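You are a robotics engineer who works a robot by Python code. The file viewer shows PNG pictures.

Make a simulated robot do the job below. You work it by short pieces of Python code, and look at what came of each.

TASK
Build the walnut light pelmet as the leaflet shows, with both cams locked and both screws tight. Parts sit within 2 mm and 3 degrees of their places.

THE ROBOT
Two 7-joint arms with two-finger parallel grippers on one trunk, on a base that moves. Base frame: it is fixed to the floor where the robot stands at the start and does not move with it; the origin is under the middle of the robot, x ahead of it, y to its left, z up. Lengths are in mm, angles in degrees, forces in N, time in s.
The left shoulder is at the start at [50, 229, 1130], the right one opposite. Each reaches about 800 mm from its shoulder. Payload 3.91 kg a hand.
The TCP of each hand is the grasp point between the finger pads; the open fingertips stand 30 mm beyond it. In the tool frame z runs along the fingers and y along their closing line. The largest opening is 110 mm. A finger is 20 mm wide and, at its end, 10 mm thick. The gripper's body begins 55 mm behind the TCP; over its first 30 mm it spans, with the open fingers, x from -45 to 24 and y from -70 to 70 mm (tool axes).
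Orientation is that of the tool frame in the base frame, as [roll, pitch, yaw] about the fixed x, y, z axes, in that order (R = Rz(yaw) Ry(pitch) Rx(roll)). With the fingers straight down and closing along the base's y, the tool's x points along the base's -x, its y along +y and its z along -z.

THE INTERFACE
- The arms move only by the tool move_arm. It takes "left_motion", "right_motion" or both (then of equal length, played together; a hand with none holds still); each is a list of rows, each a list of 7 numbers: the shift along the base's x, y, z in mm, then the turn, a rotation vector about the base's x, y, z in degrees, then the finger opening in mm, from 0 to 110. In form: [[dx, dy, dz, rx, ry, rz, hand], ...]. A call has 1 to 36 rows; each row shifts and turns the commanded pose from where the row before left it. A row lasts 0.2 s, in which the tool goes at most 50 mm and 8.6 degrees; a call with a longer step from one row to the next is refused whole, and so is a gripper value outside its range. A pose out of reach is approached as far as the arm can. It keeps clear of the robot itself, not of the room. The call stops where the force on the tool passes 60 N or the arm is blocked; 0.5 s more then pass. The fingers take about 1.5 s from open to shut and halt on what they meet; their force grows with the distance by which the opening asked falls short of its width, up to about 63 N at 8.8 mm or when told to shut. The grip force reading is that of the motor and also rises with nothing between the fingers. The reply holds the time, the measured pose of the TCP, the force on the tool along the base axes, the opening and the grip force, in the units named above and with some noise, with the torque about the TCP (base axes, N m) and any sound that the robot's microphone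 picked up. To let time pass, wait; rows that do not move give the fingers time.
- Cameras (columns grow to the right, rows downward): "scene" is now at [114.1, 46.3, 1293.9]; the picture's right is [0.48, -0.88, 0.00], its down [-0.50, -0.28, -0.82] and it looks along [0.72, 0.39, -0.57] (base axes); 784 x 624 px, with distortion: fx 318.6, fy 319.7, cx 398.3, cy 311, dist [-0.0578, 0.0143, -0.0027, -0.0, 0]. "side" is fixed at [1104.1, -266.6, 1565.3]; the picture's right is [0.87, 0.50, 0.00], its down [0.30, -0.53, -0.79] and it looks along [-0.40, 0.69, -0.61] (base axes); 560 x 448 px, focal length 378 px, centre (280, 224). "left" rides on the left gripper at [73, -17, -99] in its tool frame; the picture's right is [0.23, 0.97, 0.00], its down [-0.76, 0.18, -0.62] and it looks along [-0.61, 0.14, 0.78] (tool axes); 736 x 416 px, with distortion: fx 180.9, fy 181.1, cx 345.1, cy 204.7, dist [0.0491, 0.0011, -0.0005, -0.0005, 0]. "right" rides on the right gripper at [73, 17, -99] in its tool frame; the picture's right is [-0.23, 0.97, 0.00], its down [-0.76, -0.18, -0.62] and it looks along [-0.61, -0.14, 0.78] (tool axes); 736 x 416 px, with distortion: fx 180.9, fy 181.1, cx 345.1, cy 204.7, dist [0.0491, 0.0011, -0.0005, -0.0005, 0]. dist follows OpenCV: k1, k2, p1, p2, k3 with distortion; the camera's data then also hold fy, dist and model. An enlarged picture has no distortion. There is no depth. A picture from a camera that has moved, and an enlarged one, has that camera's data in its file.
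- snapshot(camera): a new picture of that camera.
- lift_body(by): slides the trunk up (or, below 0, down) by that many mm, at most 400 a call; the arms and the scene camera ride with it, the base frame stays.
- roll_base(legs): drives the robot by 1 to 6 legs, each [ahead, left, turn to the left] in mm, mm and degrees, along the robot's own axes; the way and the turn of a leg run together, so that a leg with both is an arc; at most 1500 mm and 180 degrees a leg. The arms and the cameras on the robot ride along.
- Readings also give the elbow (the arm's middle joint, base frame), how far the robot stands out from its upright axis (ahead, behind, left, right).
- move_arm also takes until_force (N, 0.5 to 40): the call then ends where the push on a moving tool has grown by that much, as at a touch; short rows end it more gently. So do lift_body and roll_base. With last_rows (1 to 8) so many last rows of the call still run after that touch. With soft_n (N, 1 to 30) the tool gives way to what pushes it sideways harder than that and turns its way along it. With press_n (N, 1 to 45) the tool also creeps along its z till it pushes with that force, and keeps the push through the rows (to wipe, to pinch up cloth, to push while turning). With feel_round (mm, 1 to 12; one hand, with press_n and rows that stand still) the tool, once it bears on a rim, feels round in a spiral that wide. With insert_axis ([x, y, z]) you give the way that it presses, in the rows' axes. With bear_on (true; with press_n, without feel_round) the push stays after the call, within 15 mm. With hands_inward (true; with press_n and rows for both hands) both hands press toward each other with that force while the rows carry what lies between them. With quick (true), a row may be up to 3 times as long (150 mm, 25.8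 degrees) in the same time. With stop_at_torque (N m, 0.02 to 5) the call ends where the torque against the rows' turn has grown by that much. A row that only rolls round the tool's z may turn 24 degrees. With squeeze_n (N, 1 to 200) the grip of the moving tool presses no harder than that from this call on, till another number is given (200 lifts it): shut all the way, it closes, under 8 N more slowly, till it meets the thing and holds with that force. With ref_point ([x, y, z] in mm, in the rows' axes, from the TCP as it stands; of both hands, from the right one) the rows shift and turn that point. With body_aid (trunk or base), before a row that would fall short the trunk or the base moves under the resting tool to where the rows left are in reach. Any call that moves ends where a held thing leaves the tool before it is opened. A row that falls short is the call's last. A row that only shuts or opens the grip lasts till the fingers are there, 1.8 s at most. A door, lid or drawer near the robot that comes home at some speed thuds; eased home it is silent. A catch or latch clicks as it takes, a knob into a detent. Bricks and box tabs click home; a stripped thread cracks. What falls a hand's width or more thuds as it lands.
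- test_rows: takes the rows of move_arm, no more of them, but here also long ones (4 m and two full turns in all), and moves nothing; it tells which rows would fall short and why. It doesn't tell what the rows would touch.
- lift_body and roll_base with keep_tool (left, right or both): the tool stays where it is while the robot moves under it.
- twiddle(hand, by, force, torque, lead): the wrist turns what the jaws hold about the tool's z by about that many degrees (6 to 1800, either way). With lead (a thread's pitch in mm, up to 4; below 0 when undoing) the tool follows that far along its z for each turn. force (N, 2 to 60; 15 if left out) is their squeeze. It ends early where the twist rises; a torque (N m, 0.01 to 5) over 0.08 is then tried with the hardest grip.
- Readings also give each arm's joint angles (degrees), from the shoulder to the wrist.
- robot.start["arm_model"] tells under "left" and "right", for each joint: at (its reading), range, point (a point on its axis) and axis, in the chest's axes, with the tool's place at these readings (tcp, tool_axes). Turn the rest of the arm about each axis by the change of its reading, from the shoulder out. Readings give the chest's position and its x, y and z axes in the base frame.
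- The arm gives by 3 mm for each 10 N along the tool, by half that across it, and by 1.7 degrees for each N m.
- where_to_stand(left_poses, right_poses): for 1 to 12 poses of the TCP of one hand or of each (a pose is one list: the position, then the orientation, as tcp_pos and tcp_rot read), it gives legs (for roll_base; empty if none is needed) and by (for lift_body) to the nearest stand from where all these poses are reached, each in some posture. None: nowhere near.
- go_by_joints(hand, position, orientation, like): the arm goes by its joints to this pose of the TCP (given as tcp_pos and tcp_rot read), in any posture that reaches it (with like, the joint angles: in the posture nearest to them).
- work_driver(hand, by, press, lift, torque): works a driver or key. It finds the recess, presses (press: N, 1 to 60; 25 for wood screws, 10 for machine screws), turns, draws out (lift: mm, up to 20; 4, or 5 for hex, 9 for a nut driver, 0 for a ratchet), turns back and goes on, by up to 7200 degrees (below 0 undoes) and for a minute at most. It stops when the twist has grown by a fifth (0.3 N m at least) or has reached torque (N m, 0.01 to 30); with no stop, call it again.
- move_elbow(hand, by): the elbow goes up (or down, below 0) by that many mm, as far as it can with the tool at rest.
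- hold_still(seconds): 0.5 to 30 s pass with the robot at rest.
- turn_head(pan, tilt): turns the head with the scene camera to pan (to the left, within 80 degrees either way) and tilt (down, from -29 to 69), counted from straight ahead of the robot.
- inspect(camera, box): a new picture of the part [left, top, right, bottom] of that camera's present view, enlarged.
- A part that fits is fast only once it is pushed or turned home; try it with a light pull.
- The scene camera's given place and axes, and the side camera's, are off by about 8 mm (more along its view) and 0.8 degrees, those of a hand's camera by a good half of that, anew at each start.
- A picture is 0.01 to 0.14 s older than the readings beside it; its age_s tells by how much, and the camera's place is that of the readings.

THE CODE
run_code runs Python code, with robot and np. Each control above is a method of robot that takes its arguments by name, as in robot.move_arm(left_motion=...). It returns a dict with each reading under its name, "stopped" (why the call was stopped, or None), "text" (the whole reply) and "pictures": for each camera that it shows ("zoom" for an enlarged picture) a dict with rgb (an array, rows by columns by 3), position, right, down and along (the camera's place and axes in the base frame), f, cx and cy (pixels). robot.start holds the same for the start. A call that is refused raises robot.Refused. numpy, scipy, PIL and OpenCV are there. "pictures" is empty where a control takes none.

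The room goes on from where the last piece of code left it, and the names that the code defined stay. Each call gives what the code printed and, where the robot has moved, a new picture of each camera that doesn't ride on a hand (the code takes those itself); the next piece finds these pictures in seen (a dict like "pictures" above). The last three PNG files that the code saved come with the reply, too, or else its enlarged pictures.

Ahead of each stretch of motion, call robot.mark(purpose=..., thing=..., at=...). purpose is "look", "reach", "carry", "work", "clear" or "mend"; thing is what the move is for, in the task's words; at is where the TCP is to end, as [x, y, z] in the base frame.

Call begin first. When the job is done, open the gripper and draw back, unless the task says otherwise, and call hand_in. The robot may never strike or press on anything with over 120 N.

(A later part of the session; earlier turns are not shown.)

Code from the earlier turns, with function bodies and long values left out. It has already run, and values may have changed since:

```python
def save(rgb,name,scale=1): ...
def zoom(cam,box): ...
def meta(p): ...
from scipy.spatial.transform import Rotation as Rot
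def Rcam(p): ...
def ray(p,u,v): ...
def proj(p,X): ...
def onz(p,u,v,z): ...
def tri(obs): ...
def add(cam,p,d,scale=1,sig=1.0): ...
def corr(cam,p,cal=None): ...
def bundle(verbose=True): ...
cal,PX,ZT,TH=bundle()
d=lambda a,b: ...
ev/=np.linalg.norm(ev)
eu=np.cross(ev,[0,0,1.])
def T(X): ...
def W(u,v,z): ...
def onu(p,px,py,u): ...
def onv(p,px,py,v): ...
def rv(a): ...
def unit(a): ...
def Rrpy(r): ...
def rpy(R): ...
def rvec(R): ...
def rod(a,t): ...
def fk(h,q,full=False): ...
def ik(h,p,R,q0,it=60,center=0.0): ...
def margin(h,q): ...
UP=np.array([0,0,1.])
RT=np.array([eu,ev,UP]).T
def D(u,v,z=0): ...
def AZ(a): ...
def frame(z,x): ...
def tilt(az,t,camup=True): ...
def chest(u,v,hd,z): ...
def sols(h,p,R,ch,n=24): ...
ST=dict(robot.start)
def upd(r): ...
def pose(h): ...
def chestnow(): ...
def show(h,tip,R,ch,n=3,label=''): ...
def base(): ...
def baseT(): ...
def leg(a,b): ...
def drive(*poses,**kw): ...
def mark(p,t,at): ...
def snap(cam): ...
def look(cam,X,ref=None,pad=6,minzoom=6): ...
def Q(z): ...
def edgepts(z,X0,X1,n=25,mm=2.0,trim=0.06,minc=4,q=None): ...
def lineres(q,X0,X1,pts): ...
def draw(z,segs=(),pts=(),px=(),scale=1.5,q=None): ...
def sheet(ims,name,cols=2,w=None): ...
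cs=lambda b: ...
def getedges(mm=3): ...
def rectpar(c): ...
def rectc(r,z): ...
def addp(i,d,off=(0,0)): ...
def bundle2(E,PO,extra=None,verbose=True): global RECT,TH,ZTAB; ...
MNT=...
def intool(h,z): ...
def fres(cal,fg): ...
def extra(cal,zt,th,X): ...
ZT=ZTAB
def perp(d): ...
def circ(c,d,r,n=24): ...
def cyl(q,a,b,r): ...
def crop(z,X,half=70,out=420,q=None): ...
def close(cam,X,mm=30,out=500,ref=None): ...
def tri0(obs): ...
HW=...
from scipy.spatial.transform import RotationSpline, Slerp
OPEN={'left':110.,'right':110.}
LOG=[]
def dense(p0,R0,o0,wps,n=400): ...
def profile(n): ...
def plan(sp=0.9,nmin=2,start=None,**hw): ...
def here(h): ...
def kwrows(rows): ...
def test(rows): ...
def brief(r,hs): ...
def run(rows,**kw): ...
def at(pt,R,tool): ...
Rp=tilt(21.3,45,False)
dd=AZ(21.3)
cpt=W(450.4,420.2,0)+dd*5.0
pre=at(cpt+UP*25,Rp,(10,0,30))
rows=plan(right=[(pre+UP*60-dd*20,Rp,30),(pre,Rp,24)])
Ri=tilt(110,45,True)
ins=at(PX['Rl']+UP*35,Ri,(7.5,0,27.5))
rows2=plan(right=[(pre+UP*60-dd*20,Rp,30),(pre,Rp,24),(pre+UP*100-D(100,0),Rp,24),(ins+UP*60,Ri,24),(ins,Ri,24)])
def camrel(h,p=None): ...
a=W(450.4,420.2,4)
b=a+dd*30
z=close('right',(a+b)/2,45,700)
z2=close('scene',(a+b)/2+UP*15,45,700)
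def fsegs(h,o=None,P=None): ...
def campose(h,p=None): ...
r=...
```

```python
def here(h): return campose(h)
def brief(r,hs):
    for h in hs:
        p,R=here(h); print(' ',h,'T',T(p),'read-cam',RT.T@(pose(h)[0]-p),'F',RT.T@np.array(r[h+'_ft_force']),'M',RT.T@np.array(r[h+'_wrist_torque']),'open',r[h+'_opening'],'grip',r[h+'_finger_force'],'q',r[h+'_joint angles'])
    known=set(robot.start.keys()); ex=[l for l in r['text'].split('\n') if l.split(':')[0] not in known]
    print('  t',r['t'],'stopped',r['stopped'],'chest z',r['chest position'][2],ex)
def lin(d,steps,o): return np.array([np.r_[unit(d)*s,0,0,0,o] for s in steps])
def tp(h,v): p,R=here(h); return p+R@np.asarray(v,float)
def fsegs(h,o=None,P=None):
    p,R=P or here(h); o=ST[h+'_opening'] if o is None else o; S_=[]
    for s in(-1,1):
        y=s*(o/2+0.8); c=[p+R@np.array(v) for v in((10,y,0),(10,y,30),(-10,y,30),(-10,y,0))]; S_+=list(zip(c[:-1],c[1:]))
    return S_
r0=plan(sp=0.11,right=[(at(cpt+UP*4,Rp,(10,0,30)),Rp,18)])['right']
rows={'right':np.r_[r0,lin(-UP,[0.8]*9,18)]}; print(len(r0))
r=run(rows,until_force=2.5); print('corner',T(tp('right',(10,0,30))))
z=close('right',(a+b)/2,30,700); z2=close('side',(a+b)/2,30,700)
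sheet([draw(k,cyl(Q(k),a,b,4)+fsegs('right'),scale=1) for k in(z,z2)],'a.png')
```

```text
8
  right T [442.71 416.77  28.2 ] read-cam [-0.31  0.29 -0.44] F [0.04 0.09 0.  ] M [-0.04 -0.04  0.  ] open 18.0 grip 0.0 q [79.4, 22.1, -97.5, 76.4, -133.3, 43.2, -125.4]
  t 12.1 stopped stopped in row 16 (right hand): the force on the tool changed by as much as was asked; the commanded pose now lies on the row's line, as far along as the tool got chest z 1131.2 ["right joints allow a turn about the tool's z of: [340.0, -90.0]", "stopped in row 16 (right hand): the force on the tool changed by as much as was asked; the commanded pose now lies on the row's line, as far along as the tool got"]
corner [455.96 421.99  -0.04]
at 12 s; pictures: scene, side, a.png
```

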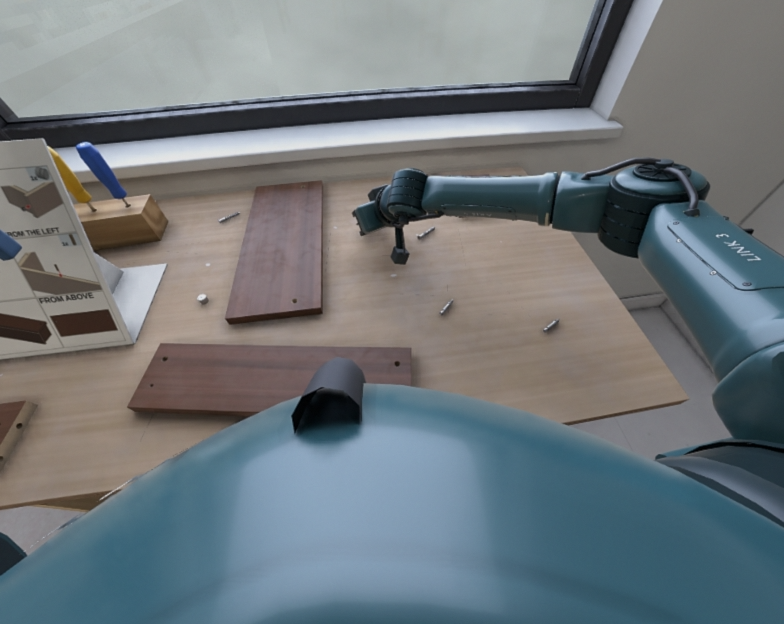

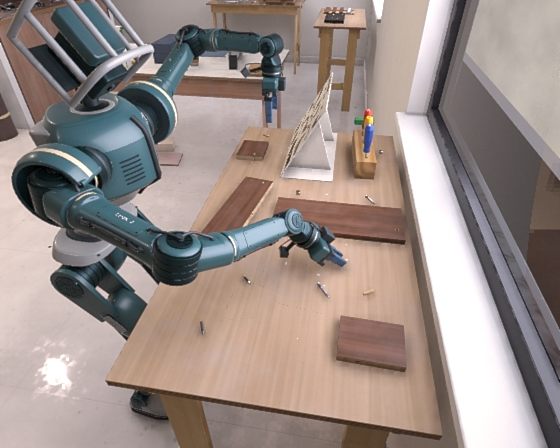

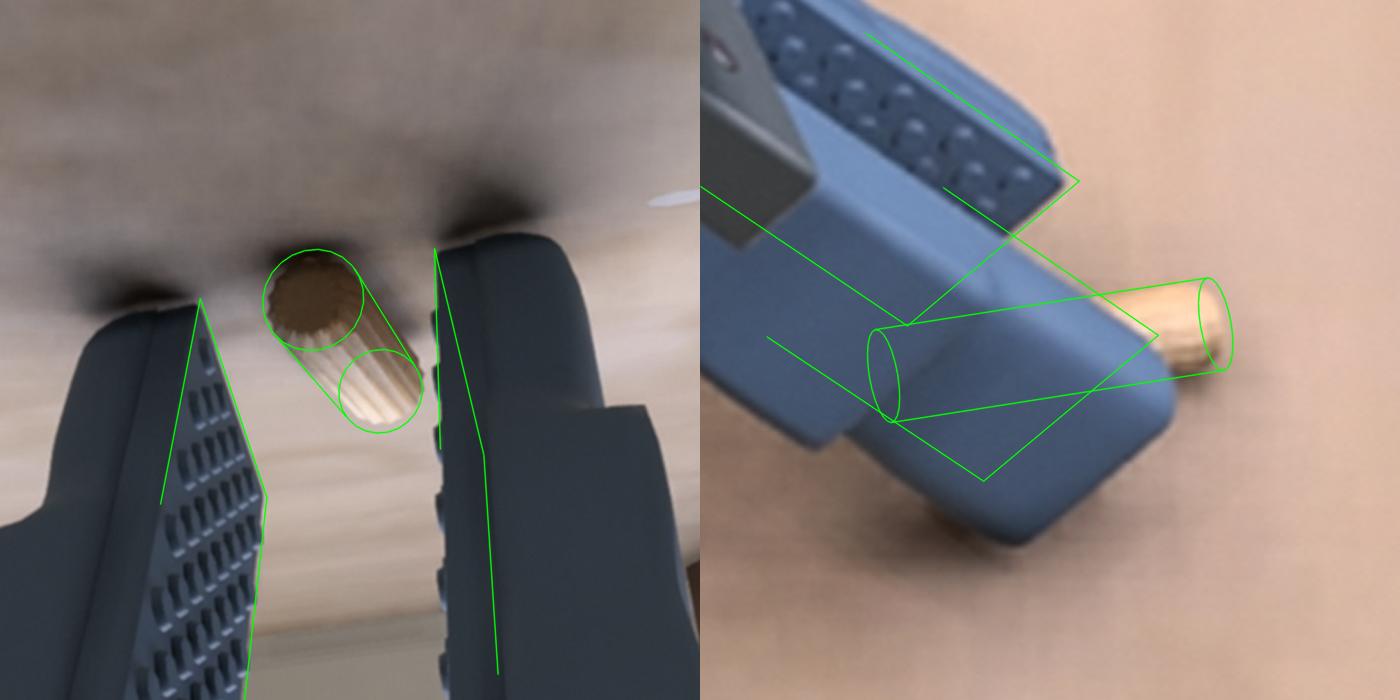

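```python
def grip(h,o=0,sq=None,d=(0,0,0)):
    kw={} if sq is None else {'squeeze_n':sq}
    return run({h:np.array([[*d,0,0,0,o]],float)},**kw)
r=grip('right',0,40)
p,R=here('right'); DA,DB=R.T@(a-p),R.T@(b-p); DA[1]=DB[1]=0; print(DA,DB)
z=close('right',(a+b)/2,30,600)
ims=[draw(z,cyl(Q(z),a,b,4),scale=1)]
if 5<r['right_opening']<9:
    Ri=tilt(110,45,True); ins=at(PX['Rl']+UP*12,Ri,DB)
    rows=plan(right=[(p+UP*70-dd*20,R,0),(ins+UP*70+D(40,0),Ri,0),(ins,Ri,0)]); t=test(rows)
    mark('carry','dowel',ins-UP*22)
    r=run(rows)
    A_,B_=tp('right',DA),tp('right',DB)
    for cam in('right','scene','side'):
        z=close(cam,PX['Rl']+UP*15,32,600); ims.append(draw(z,cyl(Q(z),A_,B_,4)+circ(PX['Rl'],UP,4),scale=1))
sheet(ims,'a.png')
```

```text
right T [441.65 417.78  28.66] read-cam [-0.77 -2.7  -1.4 ] F [-0.78 -0.34 -0.6 ] M [-0.03  0.    0.02] open 5.9 grip 47.2 q [79.4, 22.1, -97.5, 76.6, -133.4, 43.3, -125.3]
  t 13.0 stopped None chest z 1131.2 ['left_mean force: [-0.14, 0.23, 0.41]', 'right_mean force: [-0.25, 0.28, 0.23]', "right joints allow a turn about the tool's z of: [340.0, -90.0]"]
[11.12  0.   23.78] [-10.02   0.    45.06]
test(23 rows): every row is in reach
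  right T [123.37 392.23  66.61] read-cam [-1.1   2.3   0.64] F [0.5  0.45 0.5 ] M [-0.01 -0.05  0.02] open 5.9 grip 46.7 q [66.1, 53.2, -80.2, 121.3, -72.6, 57.8, -53.1]
  t 18.1 stopped None chest z 1130.6 ["right joints allow a turn about the tool's z of: [270.0, -120.0]"]
at 18 s; pictures: scene, side, a.png
```

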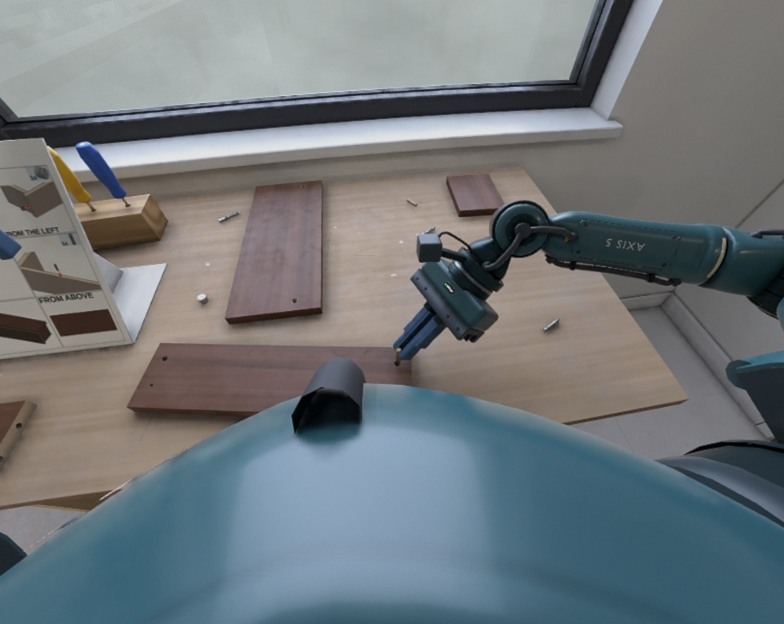

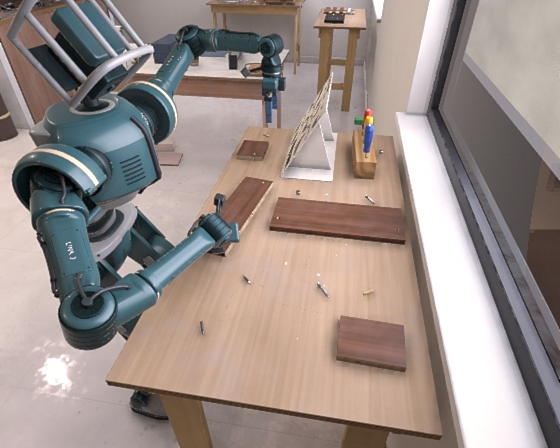

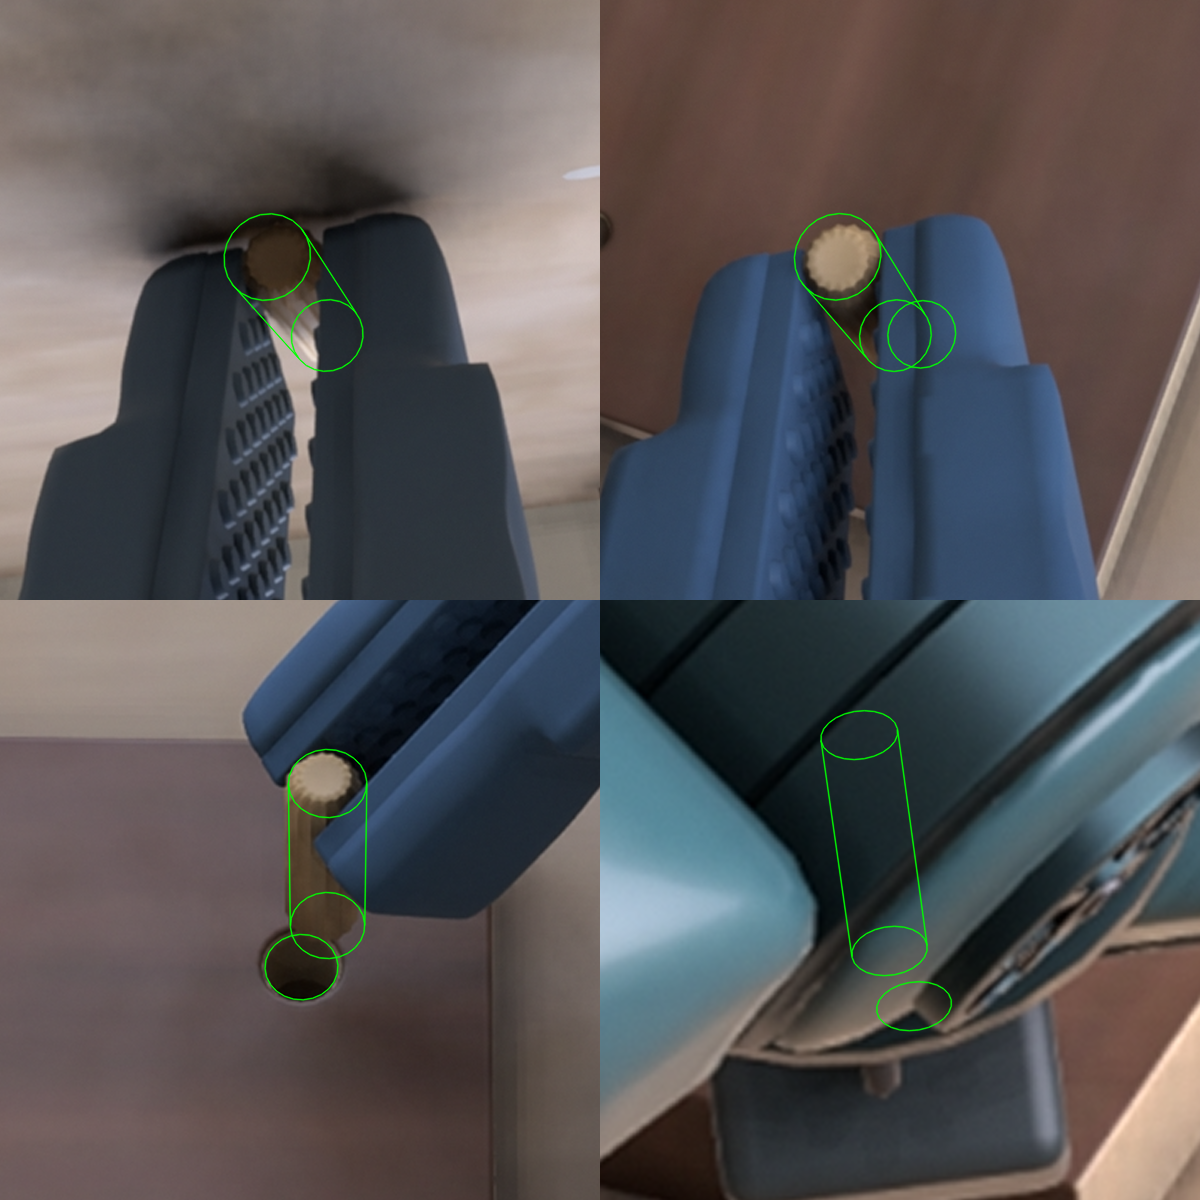

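```python
zs=close('scene',PX['Rl']+UP*15,32,600); q=Q(zs)
print('tip',T(B_),'top',T(A_),'hole',T(PX['Rl']),'cmd',T(ins+Ri@DB))
top=onz(q,322,177,A_[2]); hole=onz(q,301,367,PX['Rl'][2]); print(T(top),T(hole))
tip=top+(B_-A_); dlt=hole+UP*3-tip; print('delta',RT.T@dlt)
p,R=here('right')
r=run(plan(sp=0.15,right=[(p+dlt,R,0)]))
A_,B_=tp('right',DA),tp('right',DB); print(T(B_))
z=close('scene',PX['Rl']+UP*10,20,700); sheet([z['rgb'],draw(z,cyl(Q(z),A_,B_,4)+circ(PX['Rl'],UP,4),scale=1)],'a.png')
```

```text
tip [115.03 415.63  27.69] top [114.96 415.45  57.69] hole [115.88 418.44  17.57] cmd [115.88 418.44  29.57]
[115.79 415.9   57.69] [115.88 418.49  17.57]
delta [ 0.02  2.41 -7.12]
  right T [124.58 394.77  58.48] read-cam [-0.83  0.26  2.17] F [ 0.58 -0.44  0.3 ] M [-0.02  0.01  0.01] open 5.9 grip 46.9 q [65.4, 52.7, -80.6, 120.8, -73.4, 57.2, -53.5]
  t 18.8 stopped None chest z 1130.6 ["right joints allow a turn about the tool's z of: [270.0, -120.0]"]
[116.24 418.09  19.53]
at 19 s; pictures: scene, side, a.png
```

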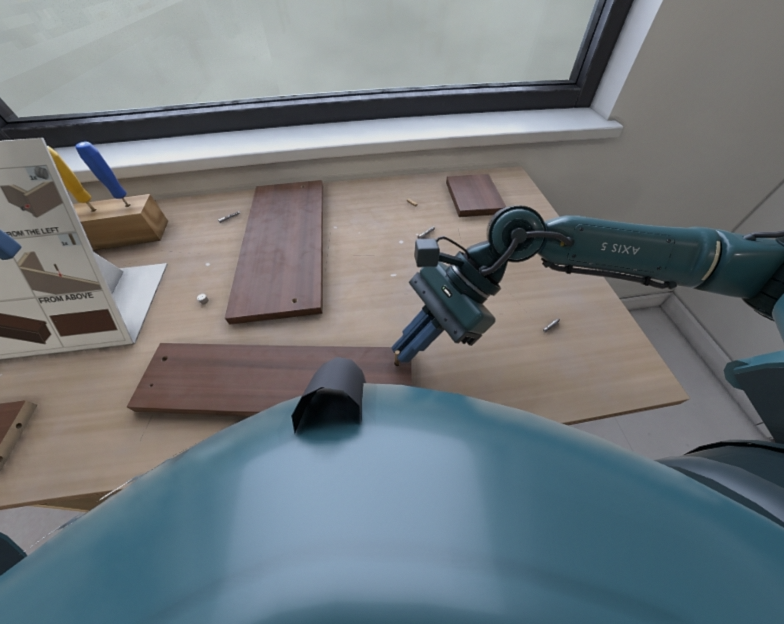

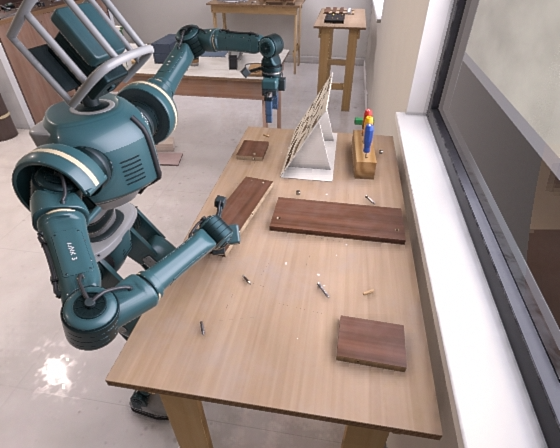

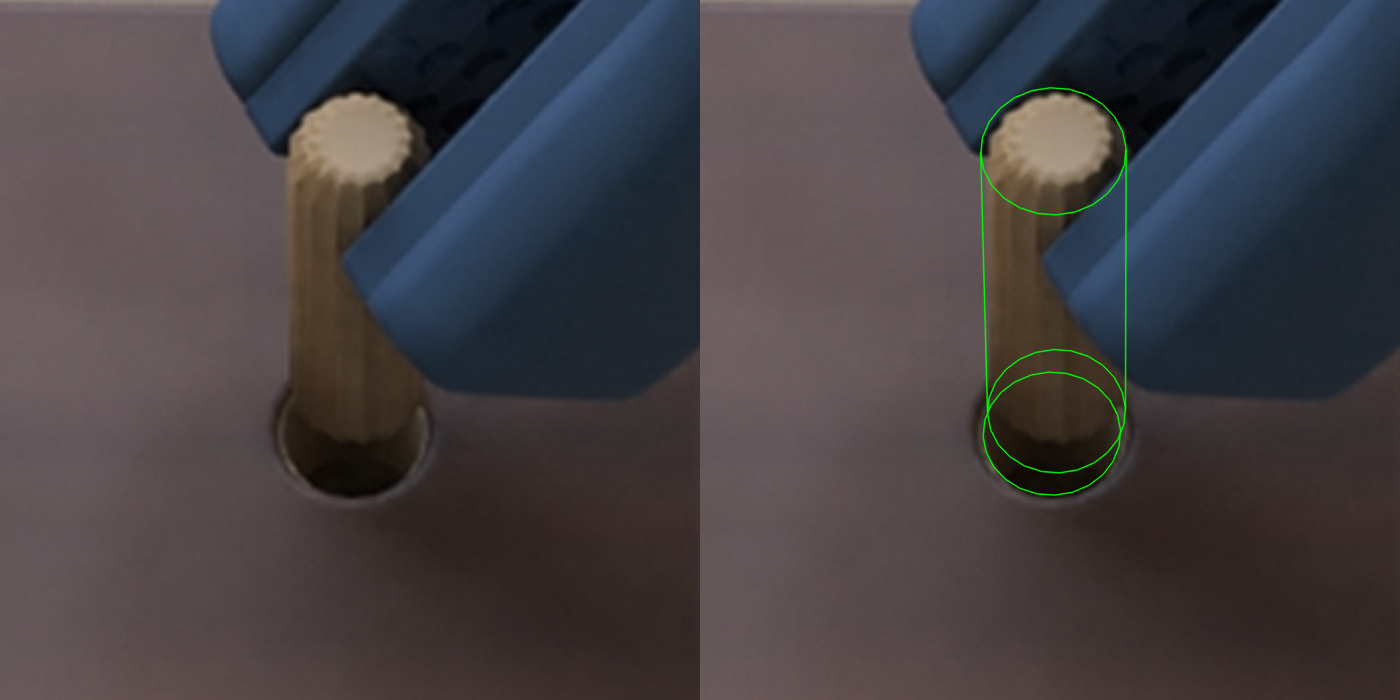

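```python
mark('work','dowel',here('right')[0]-UP*11)
r=run({'right':lin(-UP,[1.5]*8,0)},until_force=15)
A_,B_=tp('right',DA),tp('right',DB); print(T(B_),T(tp('right',(-10,0,30))))
z=close('scene',PX['Rl']+UP*10,20,700); sheet([z['rgb'],draw(z,cyl(Q(z),A_,B_,4)+circ(PX['Rl'],UP,4),scale=1)],'a.png')
```

```text
right T [124.72 394.56  50.6 ] read-cam [0.76 1.62 1.75] F [-0.33  1.63  6.7 ] M [ 0.11  0.11 -0.04] open 5.9 grip 46.2 q [65.0, 52.6, -82.2, 119.9, -73.5, 55.7, -55.1]
  t 20.6 stopped None chest z 1132.0 ["right joints allow a turn about the tool's z of: [270.0, -120.0]"]
[116.36 418.22  11.85] [119.97 408.12  22.43]
at 21 s; pictures: scene, side, a.png
```

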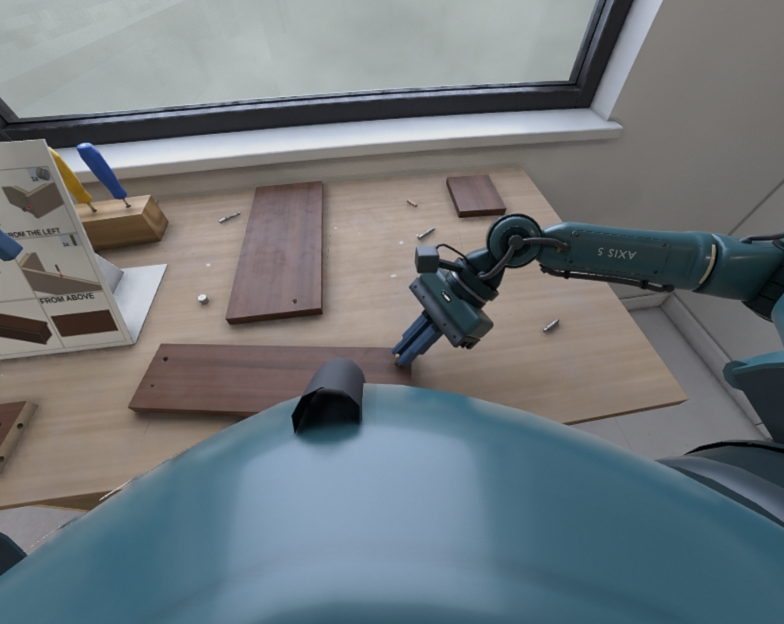

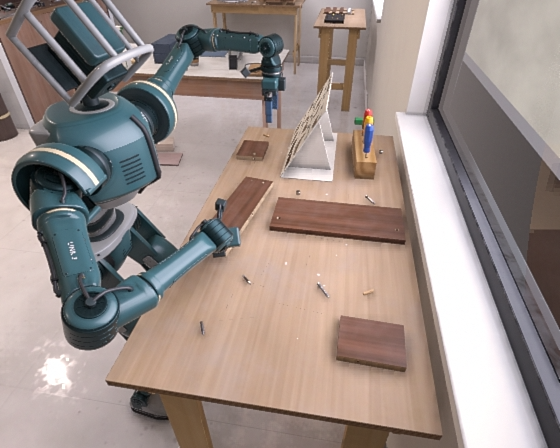

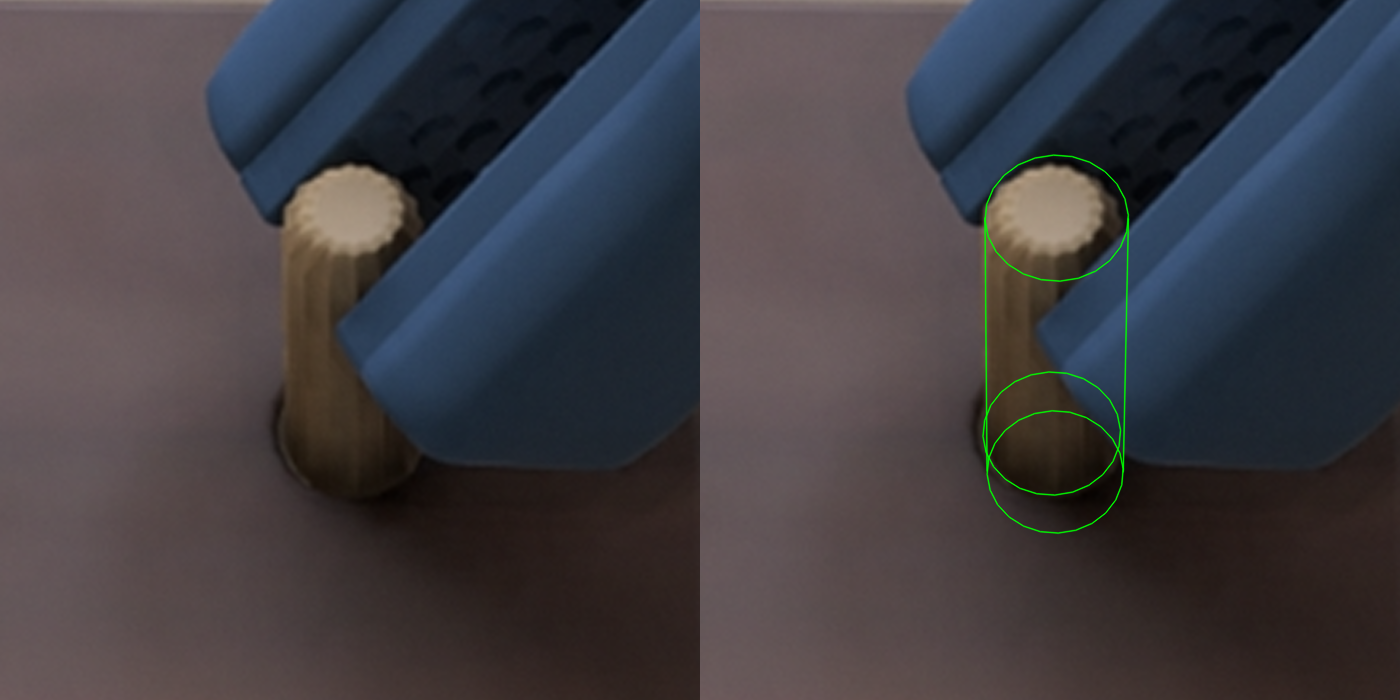

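```python
r=run({'right':lin(-UP,[1.2]*12,0)},until_force=18)
A_,B_=tp('right',DA),tp('right',DB); print(T(B_),T(tp('right',(-10,0,30))))
z=close('scene',PX['Rl']+UP*10,20,700); sheet([z['rgb'],draw(z,cyl(Q(z),A_,B_,4)+circ(PX['Rl'],UP,4),scale=1)],'a.png')
```

```text
right T [124.47 394.47  44.57] read-cam [ 0.29 -0.14  0.79] F [ 0.09 -0.04  2.8 ] M [ 0.08  0.02 -0.02] open 5.9 grip 46.3 q [63.7, 52.6, -82.0, 119.1, -73.2, 55.2, -56.8]
  t 23.6 stopped stopped in row 12 (right hand): the force on the tool changed by as much as was asked; the commanded pose now lies on the row's line, as far along as the tool got chest z 1131.8 ["right joints allow a turn about the tool's z of: [270.0, -120.0]", "stopped in row 12 (right hand): the force on the tool changed by as much as was asked; the commanded pose now lies on the row's line, as far along as the tool got"]
[115.9  418.61   6.16] [119.57 408.38  16.6 ]
at 24 s; pictures: scene, side, a.png
```

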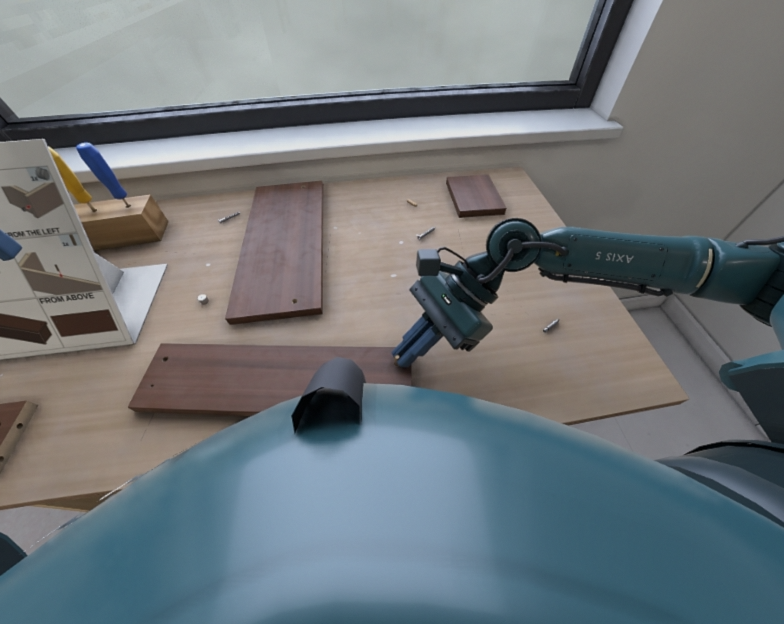

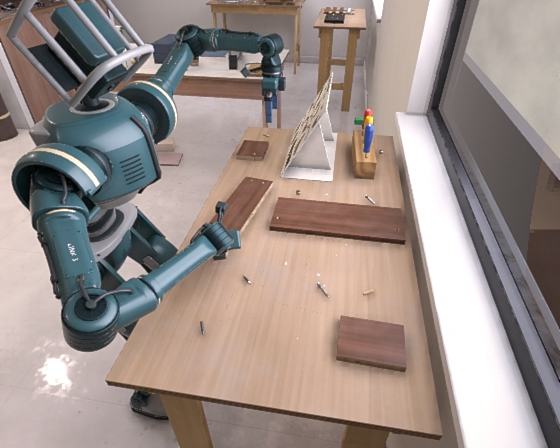

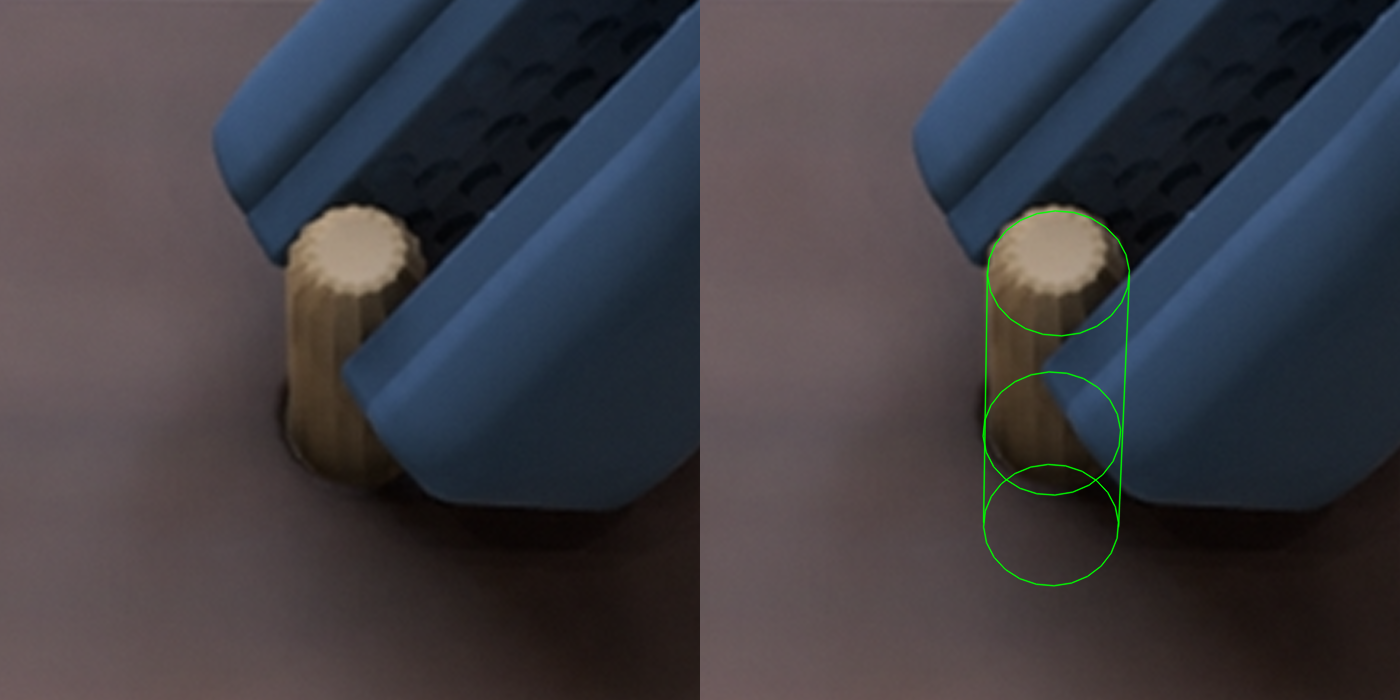

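```python
p,R=here('right'); top0=onz(Q(z),356,250,ZT+TH+19.3); print(T(top0))
tgt=at(top0+UP*4,R,(-10,0,30))
rows={'right':np.r_[[[0,0,0,0,0,0,14],[0,0,0.5,0,0,0,14]],plan(sp=0.25,right=[(p+UP*24,R,14),(tgt,R,0)])['right']]}
OPEN['right']=14; rows={'right':np.r_[[[0,0,0,0,0,0,14],[0,0,0.5,0,0,0,14]],plan(sp=0.25,right=[(p+UP*24,R,14),(tgt,R,0)])['right']]}
mark('work','dowel',tgt-UP*5)
r=run(rows)
z1=close('scene',PX['Rl']+UP*10,20,700)
print(T(tp('right',(-10,0,30))))
r=run({'right':lin(-UP,[1.5]*16,0)},until_force=25)
print(T(tp('right',(-10,0,30))))
z2=close('scene',PX['Rl']+UP*10,20,700); sheet([z1['rgb'],z2['rgb']],'a.png')
```

```text
[117.07 417.81  36.87]
  right T [121.35 404.04  68.65] read-cam [-1.08  1.13 -0.8 ] F [ 0.43 -0.27  0.4 ] M [0.01 0.03 0.  ] open 0.1 grip 33.9 q [66.7, 51.2, -81.0, 121.3, -73.6, 57.0, -51.0]
  t 25.7 stopped None chest z 1131.9 ["right joints allow a turn about the tool's z of: [270.0, -120.0]"]
[116.4  417.42  40.43]
  right T [122.05 402.63  63.24] read-cam [ 0.61  2.05 -0.59] F [ 1.06 -0.3   3.7 ] M [ 0.06 -0.02 -0.04] open 0.1 grip 32.8 q [65.4, 51.5, -80.8, 120.8, -73.7, 56.3, -52.5]
  t 28.9 stopped stopped in row 13 (right hand): the force on the tool changed by as much as was asked; the commanded pose now lies on the row's line, as far along as the tool got chest z 1131.7 ["right joints allow a turn about the tool's z of: [270.0, -120.0]", "stopped in row 13 (right hand): the force on the tool changed by as much as was asked; the commanded pose now lies on the row's line, as far along as the tool got"]
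[117.22 416.38  35.18]
at 29 s; pictures: scene, side, a.png
```

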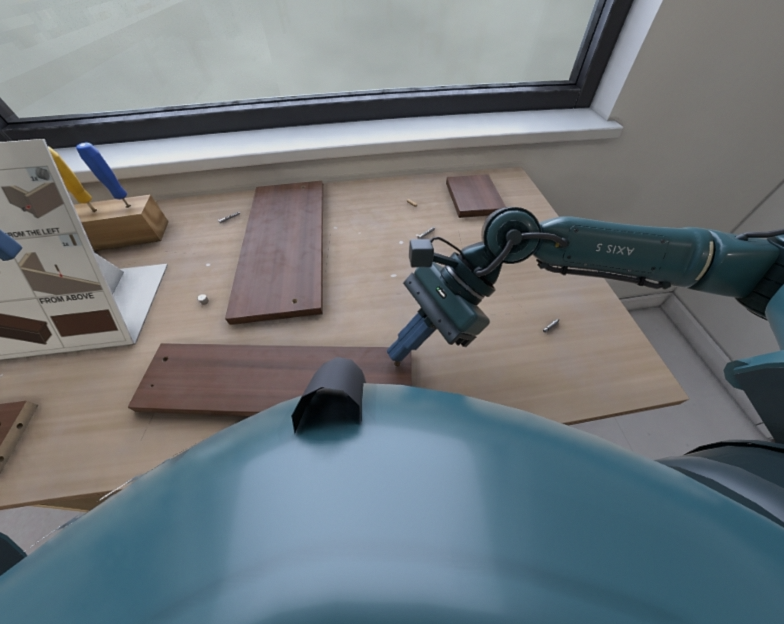

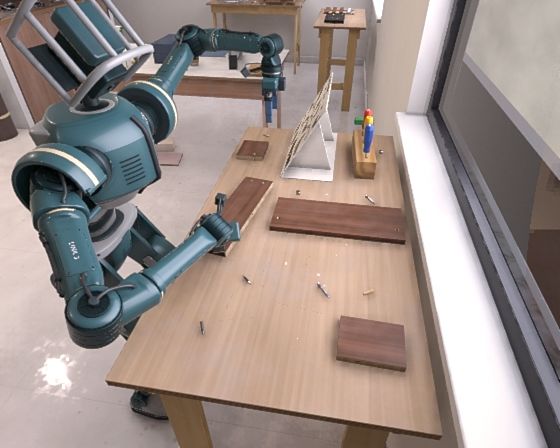

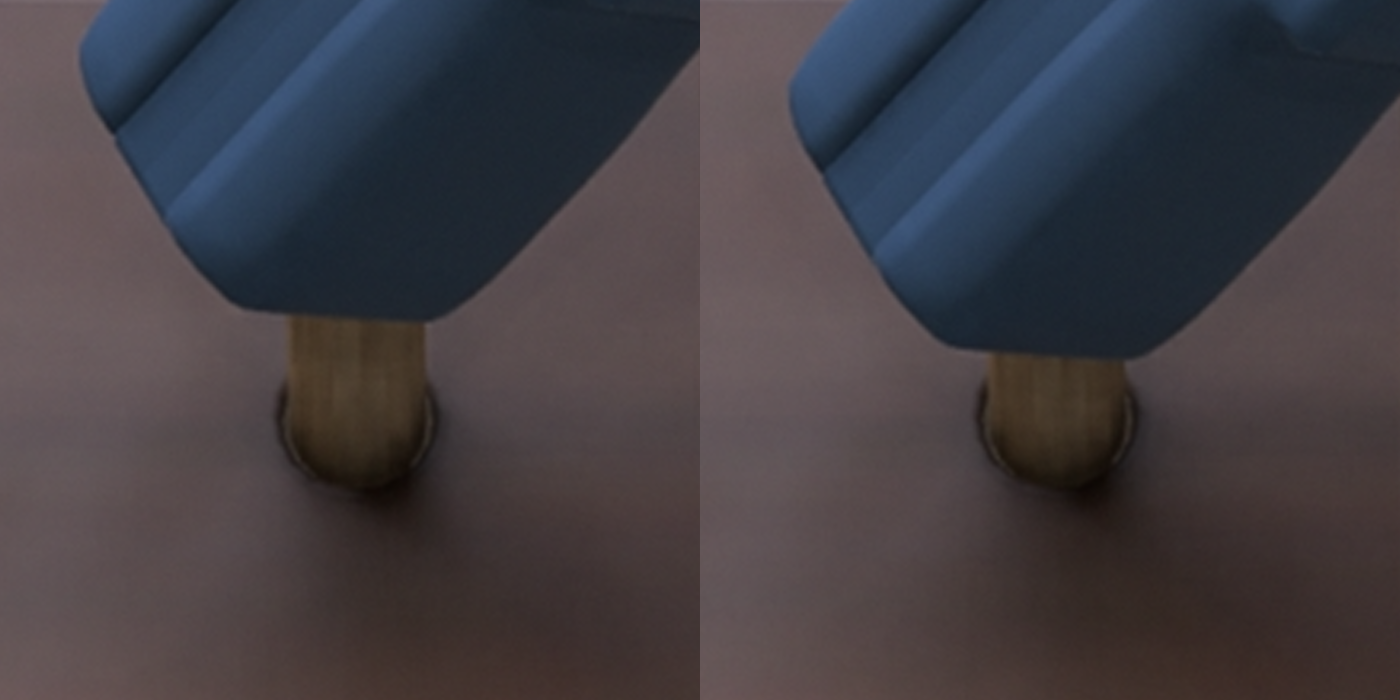

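```python
bh,bt=HW['b1'][0],HW['b1'][1]; bd=unit(bt-bh); baz=np.degrees(np.arctan2(bd@ev,bd@eu)); print(baz)
RL=frame(-UP,-bd); gp=bh+bd*29; gp[2]=ZT
preL=at(gp+UP*25,RL,(0,0,30))
p,R=here('right'); Rr=tilt(90,45,True); wait=W(130,150,190)
pl,Rl_=here('left')
rows=plan(right=[(p+UP*50-ev*30,R,6),(wait,Rr,20)],left=[(W(205,560,220),Rot.from_matrix([Rl_,RL]).mean().as_matrix(),50),(preL+UP*70+ev*20,RL,24),(preL,RL,22)])
t=test(rows)
# later: hand-over poses
HO=W(200,450,140); zR=Rr[:,2]; RLh=frame(tilt(-90,45)[:,2],-zR)
pLh=at(HO,RLh,(29,0,26)); pRh=at(HO,Rr,(0,0,14))
print(T(pLh),T(pRh))
rows2=plan(left=[(preL,RL,22),(preL+UP*60,RL,0),(pLh,RLh,0)],right=[(wait,Rr,20),(pRh,Rr,20)]); t=test(rows2)
```

```text
-48.002270347959815
test(19 rows): left hand would fall short: row 10, 11, 12, 13, 14, 15, 16, 17, 18 (row 10: joint 1, 2 at its end (1 is at the shoulder); short by 31.0 mm and 3.0 degrees; the last pose is in reach with the trunk moved by -250.0 mm; with body_aid the robot looks for a place from which the rows are in reach)
[200.   488.89 137.88] [200.  440.1 149.9]
test(38 rows): left hand would fall short: row 5, 6, 7, 8, 9, 10, 11, 12, 13, 14, 15, 16, 17, 18 (row 5: joint 1, 2 at its end (1 is at the shoulder); short by 36.0 mm and 3.0 degrees; another posture of the arm reaches the last pose; with body_aid the robot looks for a place from which the rows are in reach)
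at 29 s; pictures: scene, side
```

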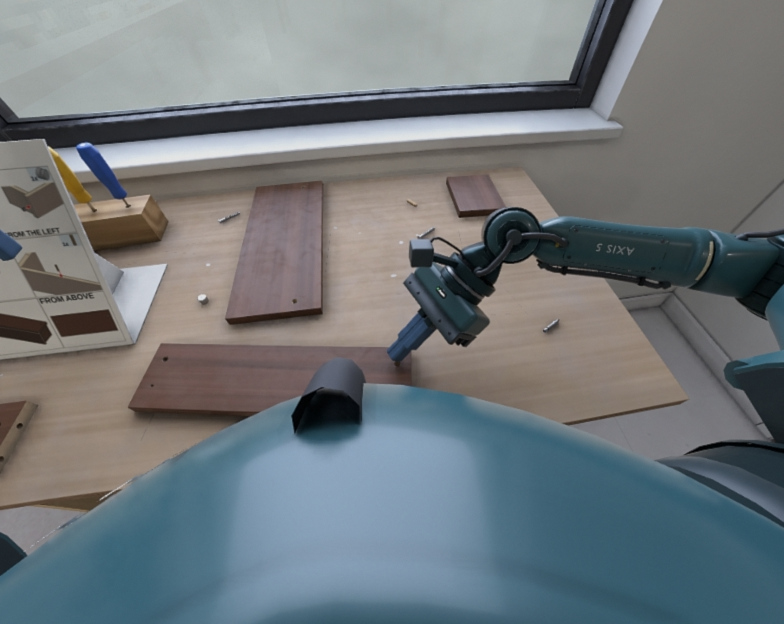

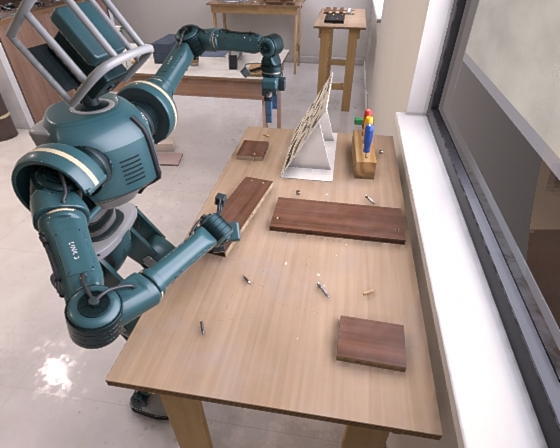

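```python
def armpts(h,q,ch=None):
    c,Rc=ch or chestnow(); p,R,P,A=fk(h,q,True); w=lambda x:T(c+Rc@x)
    return dict(elbow=w(P[3]),wrist=w(P[5]),tip=w(p+R[:,2]*30),cam=w(p+R@np.array([80,0,-110.])))
ch=chestnow(); tgt=preL+UP*90+ev*30
ss=sols('left',tgt,RL,ch,40)
for m,q,el in ss[:8]: print('m%.0f'%m,np.round(q),np.round(T(el)))
q0=np.array(ST['left_joint angles']); cand=[s for s in ss if s[1][5]<0 and s[1][1]<60]; q1=cand[0][1]
for f in np.linspace(0,1,11): print(round(f,1),{k:np.round(v).tolist() for k,v in armpts('left',q0+(q1-q0)*f).items()})
print(q1)
```

```text
m15 [ 97.  -8. -91.  71.  97. -91.  31.] [148. 628. 329.]
m15 [ 95.  -8. -87.  71.  94. -93.  31.] [149. 628. 316.]
m14 [ 92.  -9. -85.  71.  91. -95.  31.] [149. 627. 306.]
m14 [  90.   -9.  -81.   71.  -93.   98. -149.] [149. 626. 292.]
m14 [  88.   -9.  -78.   71.  -96.  101. -149.] [149. 624. 282.]
m14 [  87.   -9.  -78.   71.   83. -101.   31.] [149. 623. 279.]
m12 [ 111.  -11. -108.   71.  117.  -77.   27.] [130. 617. 391.]
m11 [  84.  -10.  -74.   71. -102.  104. -150.] [147. 619. 264.]
0.0 {'elbow': [-95.0, 963.0, 429.0], 'wrist': [192.0, 874.0, 445.0], 'tip': [193.0, 874.0, 225.0], 'cam': [112.0, 874.0, 365.0]}
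0.1 {'elbow': [-129.0, 989.0, 372.0], 'wrist': [168.0, 954.0, 409.0], 'tip': [179.0, 917.0, 192.0], 'cam': [93.0, 925.0, 329.0]}
0.2 {'elbow': [-138.0, 1001.0, 306.0], 'wrist': [160.0, 999.0, 348.0], 'tip': [179.0, 922.0, 143.0], 'cam': [90.0, 947.0, 275.0]}
0.3 {'elbow': [-120.0, 995.0, 241.0], 'wrist': [178.0, 1000.0, 281.0], 'tip': [196.0, 887.0, 93.0], 'cam': [108.0, 936.0, 219.0]}
0.4 {'elbow': [-79.0, 974.0, 188.0], 'wrist': [219.0, 960.0, 227.0], 'tip': [225.0, 818.0, 58.0], 'cam': [144.0, 891.0, 176.0]}
0.5 {'elbow': [-22.0, 938.0, 157.0], 'wrist': [271.0, 882.0, 200.0], 'tip': [255.0, 725.0, 46.0], 'cam': [186.0, 820.0, 157.0]}
0.6 {'elbow': [41.0, 889.0, 153.0], 'wrist': [315.0, 777.0, 206.0], 'tip': [273.0, 622.0, 55.0], 'cam': [221.0, 731.0, 162.0]}
0.7 {'elbow': [98.0, 830.0, 175.0], 'wrist': [336.0, 657.0, 238.0], 'tip': [273.0, 523.0, 75.0], 'cam': [238.0, 634.0, 186.0]}
0.8 {'elbow': [138.0, 765.0, 217.0], 'wrist': [325.0, 537.0, 280.0], 'tip': [258.0, 439.0, 94.0], 'cam': [231.0, 542.0, 216.0]}
0.9 {'elbow': [156.0, 696.0, 272.0], 'wrist': [284.0, 428.0, 316.0], 'tip': [238.0, 377.0, 107.0], 'cam': [206.0, 461.0, 241.0]}
1.0 {'elbow': [148.0, 628.0, 329.0], 'wrist': [225.0, 338.0, 335.0], 'tip': [225.0, 338.0, 115.0], 'cam': [172.0, 397.0, 255.0]}
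[ 97.31  -8.31 -90.86  70.86  97.46 -90.56  30.76]
at 29 s; pictures: none, as the robot has not moved
```

```python
for tg,yaw in [((170,700,240),165),((170,600,230),155)]:
    Rm=frame(-UP,AZ(yaw)); ss=sols('left',W(*tg),Rm,ch,40); cand=[s for s in ss if s[1][5]<0 and s[1][1]<85]
    for m,q,el in cand[:6]: print('m%.0f'%m,np.round(q),np.round(T(el)))
    q1=min(cand,key=lambda s:abs(s[1][5]+85))[1]; print(q1)
    for f in np.linspace(0,1,9): print(round(f,2),{k:np.round(v).tolist() for k,v in armpts('left',q0+(q1-q0)*f).items()})
```

```text
m13 [ 114.   58.  -90.  117.  110. -102.   45.] [  9. 945. 363.]
m10 [ 151.   48. -137.  117.  125.  -79.   34.] [-37. 913. 474.]
m7 [ 102.   58.  -77.  117.  107. -108.   47.] [ 22. 943. 334.]
m3 [  95.   56.  -68.  117.  105. -112.   49.] [ 30. 940. 315.]
m2 [  93.   56.  -66.  117.  105. -113.   49.] [ 32. 939. 310.]
m0 [  90.   55.  -62.  117.  104. -115.   50.] [ 36. 936. 300.]
[ 150.84   48.15 -136.67  117.02  124.78  -79.48   33.98]
0.0 {'elbow': [-95.0, 963.0, 429.0], 'wrist': [192.0, 874.0, 445.0], 'tip': [193.0, 874.0, 225.0], 'cam': [112.0, 874.0, 365.0]}
0.12 {'elbow': [-143.0, 984.0, 393.0], 'wrist': [152.0, 934.0, 425.0], 'tip': [164.0, 902.0, 208.0], 'cam': [77.0, 909.0, 344.0]}
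0.25 {'elbow': [-159.0, 997.0, 344.0], 'wrist': [135.0, 957.0, 387.0], 'tip': [156.0, 886.0, 180.0], 'cam': [65.0, 914.0, 310.0]}
0.38 {'elbow': [-142.0, 1001.0, 300.0], 'wrist': [147.0, 940.0, 353.0], 'tip': [166.0, 836.0, 161.0], 'cam': [75.0, 890.0, 282.0]}
0.5 {'elbow': [-101.0, 997.0, 280.0], 'wrist': [174.0, 891.0, 342.0], 'tip': [180.0, 769.0, 159.0], 'cam': [96.0, 845.0, 274.0]}
0.62 {'elbow': [-53.0, 984.0, 292.0], 'wrist': [195.0, 825.0, 354.0], 'tip': [183.0, 706.0, 169.0], 'cam': [112.0, 793.0, 284.0]}
0.75 {'elbow': [-16.0, 965.0, 337.0], 'wrist': [199.0, 760.0, 378.0], 'tip': [178.0, 667.0, 180.0], 'cam': [115.0, 748.0, 304.0]}
0.88 {'elbow': [-8.0, 941.0, 403.0], 'wrist': [189.0, 714.0, 404.0], 'tip': [172.0, 664.0, 190.0], 'cam': [107.0, 722.0, 326.0]}
1.0 {'elbow': [-37.0, 913.0, 474.0], 'wrist': [170.0, 700.0, 430.0], 'tip': [170.0, 700.0, 210.0], 'cam': [93.0, 721.0, 350.0]}
m29 [ 126.   40. -107.  115.  118.  -85.   45.] [ 50. 875. 435.]
m27 [ 137.   36. -120.  115.  125.  -77.   40.] [ 29. 860. 476.]
m19 [112.  41. -90. 115. 111. -96.  50.] [ 73. 882. 382.]
m12 [ 102.   41.  -78.  115.  107. -103.   52.] [ 87. 879. 345.]
m10 [ 100.   40.  -76.  115.  106. -105.   53.] [ 89. 878. 338.]
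m1 [  88.   37.  -63.  115.  101. -114.   55.] [103. 864. 293.]
[ 126.25   39.68 -106.95  115.24  117.83  -85.41   44.86]
0.0 {'elbow': [-95.0, 963.0, 429.0], 'wrist': [192.0, 874.0, 445.0], 'tip': [193.0, 874.0, 225.0], 'cam': [112.0, 874.0, 365.0]}
0.12 {'elbow': [-138.0, 985.0, 388.0], 'wrist': [156.0, 931.0, 424.0], 'tip': [168.0, 899.0, 207.0], 'cam': [81.0, 906.0, 343.0]}
0.25 {'elbow': [-150.0, 998.0, 335.0], 'wrist': [142.0, 952.0, 387.0], 'tip': [162.0, 882.0, 179.0], 'cam': [71.0, 909.0, 310.0]}
0.38 {'elbow': [-131.0, 1000.0, 288.0], 'wrist': [155.0, 935.0, 354.0], 'tip': [173.0, 833.0, 160.0], 'cam': [83.0, 883.0, 283.0]}
0.5 {'elbow': [-87.0, 992.0, 260.0], 'wrist': [182.0, 885.0, 341.0], 'tip': [188.0, 763.0, 158.0], 'cam': [104.0, 836.0, 275.0]}
0.62 {'elbow': [-31.0, 975.0, 263.0], 'wrist': [205.0, 812.0, 353.0], 'tip': [193.0, 689.0, 171.0], 'cam': [121.0, 776.0, 286.0]}
0.75 {'elbow': [20.0, 948.0, 298.0], 'wrist': [209.0, 730.0, 379.0], 'tip': [186.0, 629.0, 185.0], 'cam': [124.0, 715.0, 307.0]}
0.88 {'elbow': [50.0, 914.0, 359.0], 'wrist': [194.0, 655.0, 405.0], 'tip': [174.0, 597.0, 193.0], 'cam': [113.0, 665.0, 326.0]}
1.0 {'elbow': [50.0, 875.0, 435.0], 'wrist': [170.0, 600.0, 420.0], 'tip': [170.0, 600.0, 200.0], 'cam': [97.0, 634.0, 340.0]}
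at 29 s; pictures: none, as the robot has not moved
```

```python
mark('reach','cam bolt',preL-UP*24)
r=upd(robot.go_by_joints(hand='left',position=W(170,600,230).tolist(),orientation=rpy(frame(-UP,AZ(155))).tolist(),like=[126,40,-107,115,118,-85,45])); brief(r,['left'])
p,R=here('right')
rows=plan(right=[(p+UP*50-ev*30,R,6),(wait,Rr,20)],left=[(preL+UP*90+ev*60,RL,30),(preL,RL,22)])
t=test(rows)
if 'every row' in t:
    r=run(rows)
    ims=[]
    for cam in('left','scene'):
        z=close(cam,(bh+bt)/2+UP*8,42,700); ims.append(draw(z,cyl(Q(z),bh,bt,3.5)+fsegs('left'),scale=1))
    sheet(ims,'a.png')
```

```text
left T [169.29 598.84 230.15] read-cam [0.44 0.26 0.01] F [0.12 0.6  0.4 ] M [ 0.02 -0.02  0.  ] open 110.0 grip 0.0 q [122.8, 40.5, -103.1, 115.3, 116.1, -87.7, 46.1]
  t 33.9 stopped None chest z 1132.4 []
test(12 rows): every row is in reach
  right T [130.76 149.21 189.46] read-cam [-0.54  0.54  0.29] F [-0.05  0.98  0.  ] M [ 0.02 -0.02  0.03] open 19.6 grip 0.0 q [71.1, 94.9, -65.3, 116.4, -44.4, 77.6, -70.7]
  left T [225.47 308.74  55.07] read-cam [ 2.56 -0.83  0.69] F [ 0.24 -0.2   0.2 ] M [ 0.01  0.01 -0.01] open 22.7 grip 0.1 q [96.9, -16.7, -108.9, 62.4, 106.1, -75.2, 27.2]
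  t 36.9 stopped None chest z 1130.3 ["left joints allow a turn about the tool's z of: [200.0, -150.0]", "right joints allow a turn about the tool's z of: [240.0, -100.0]"]
at 37 s; pictures: scene, side, a.png
```

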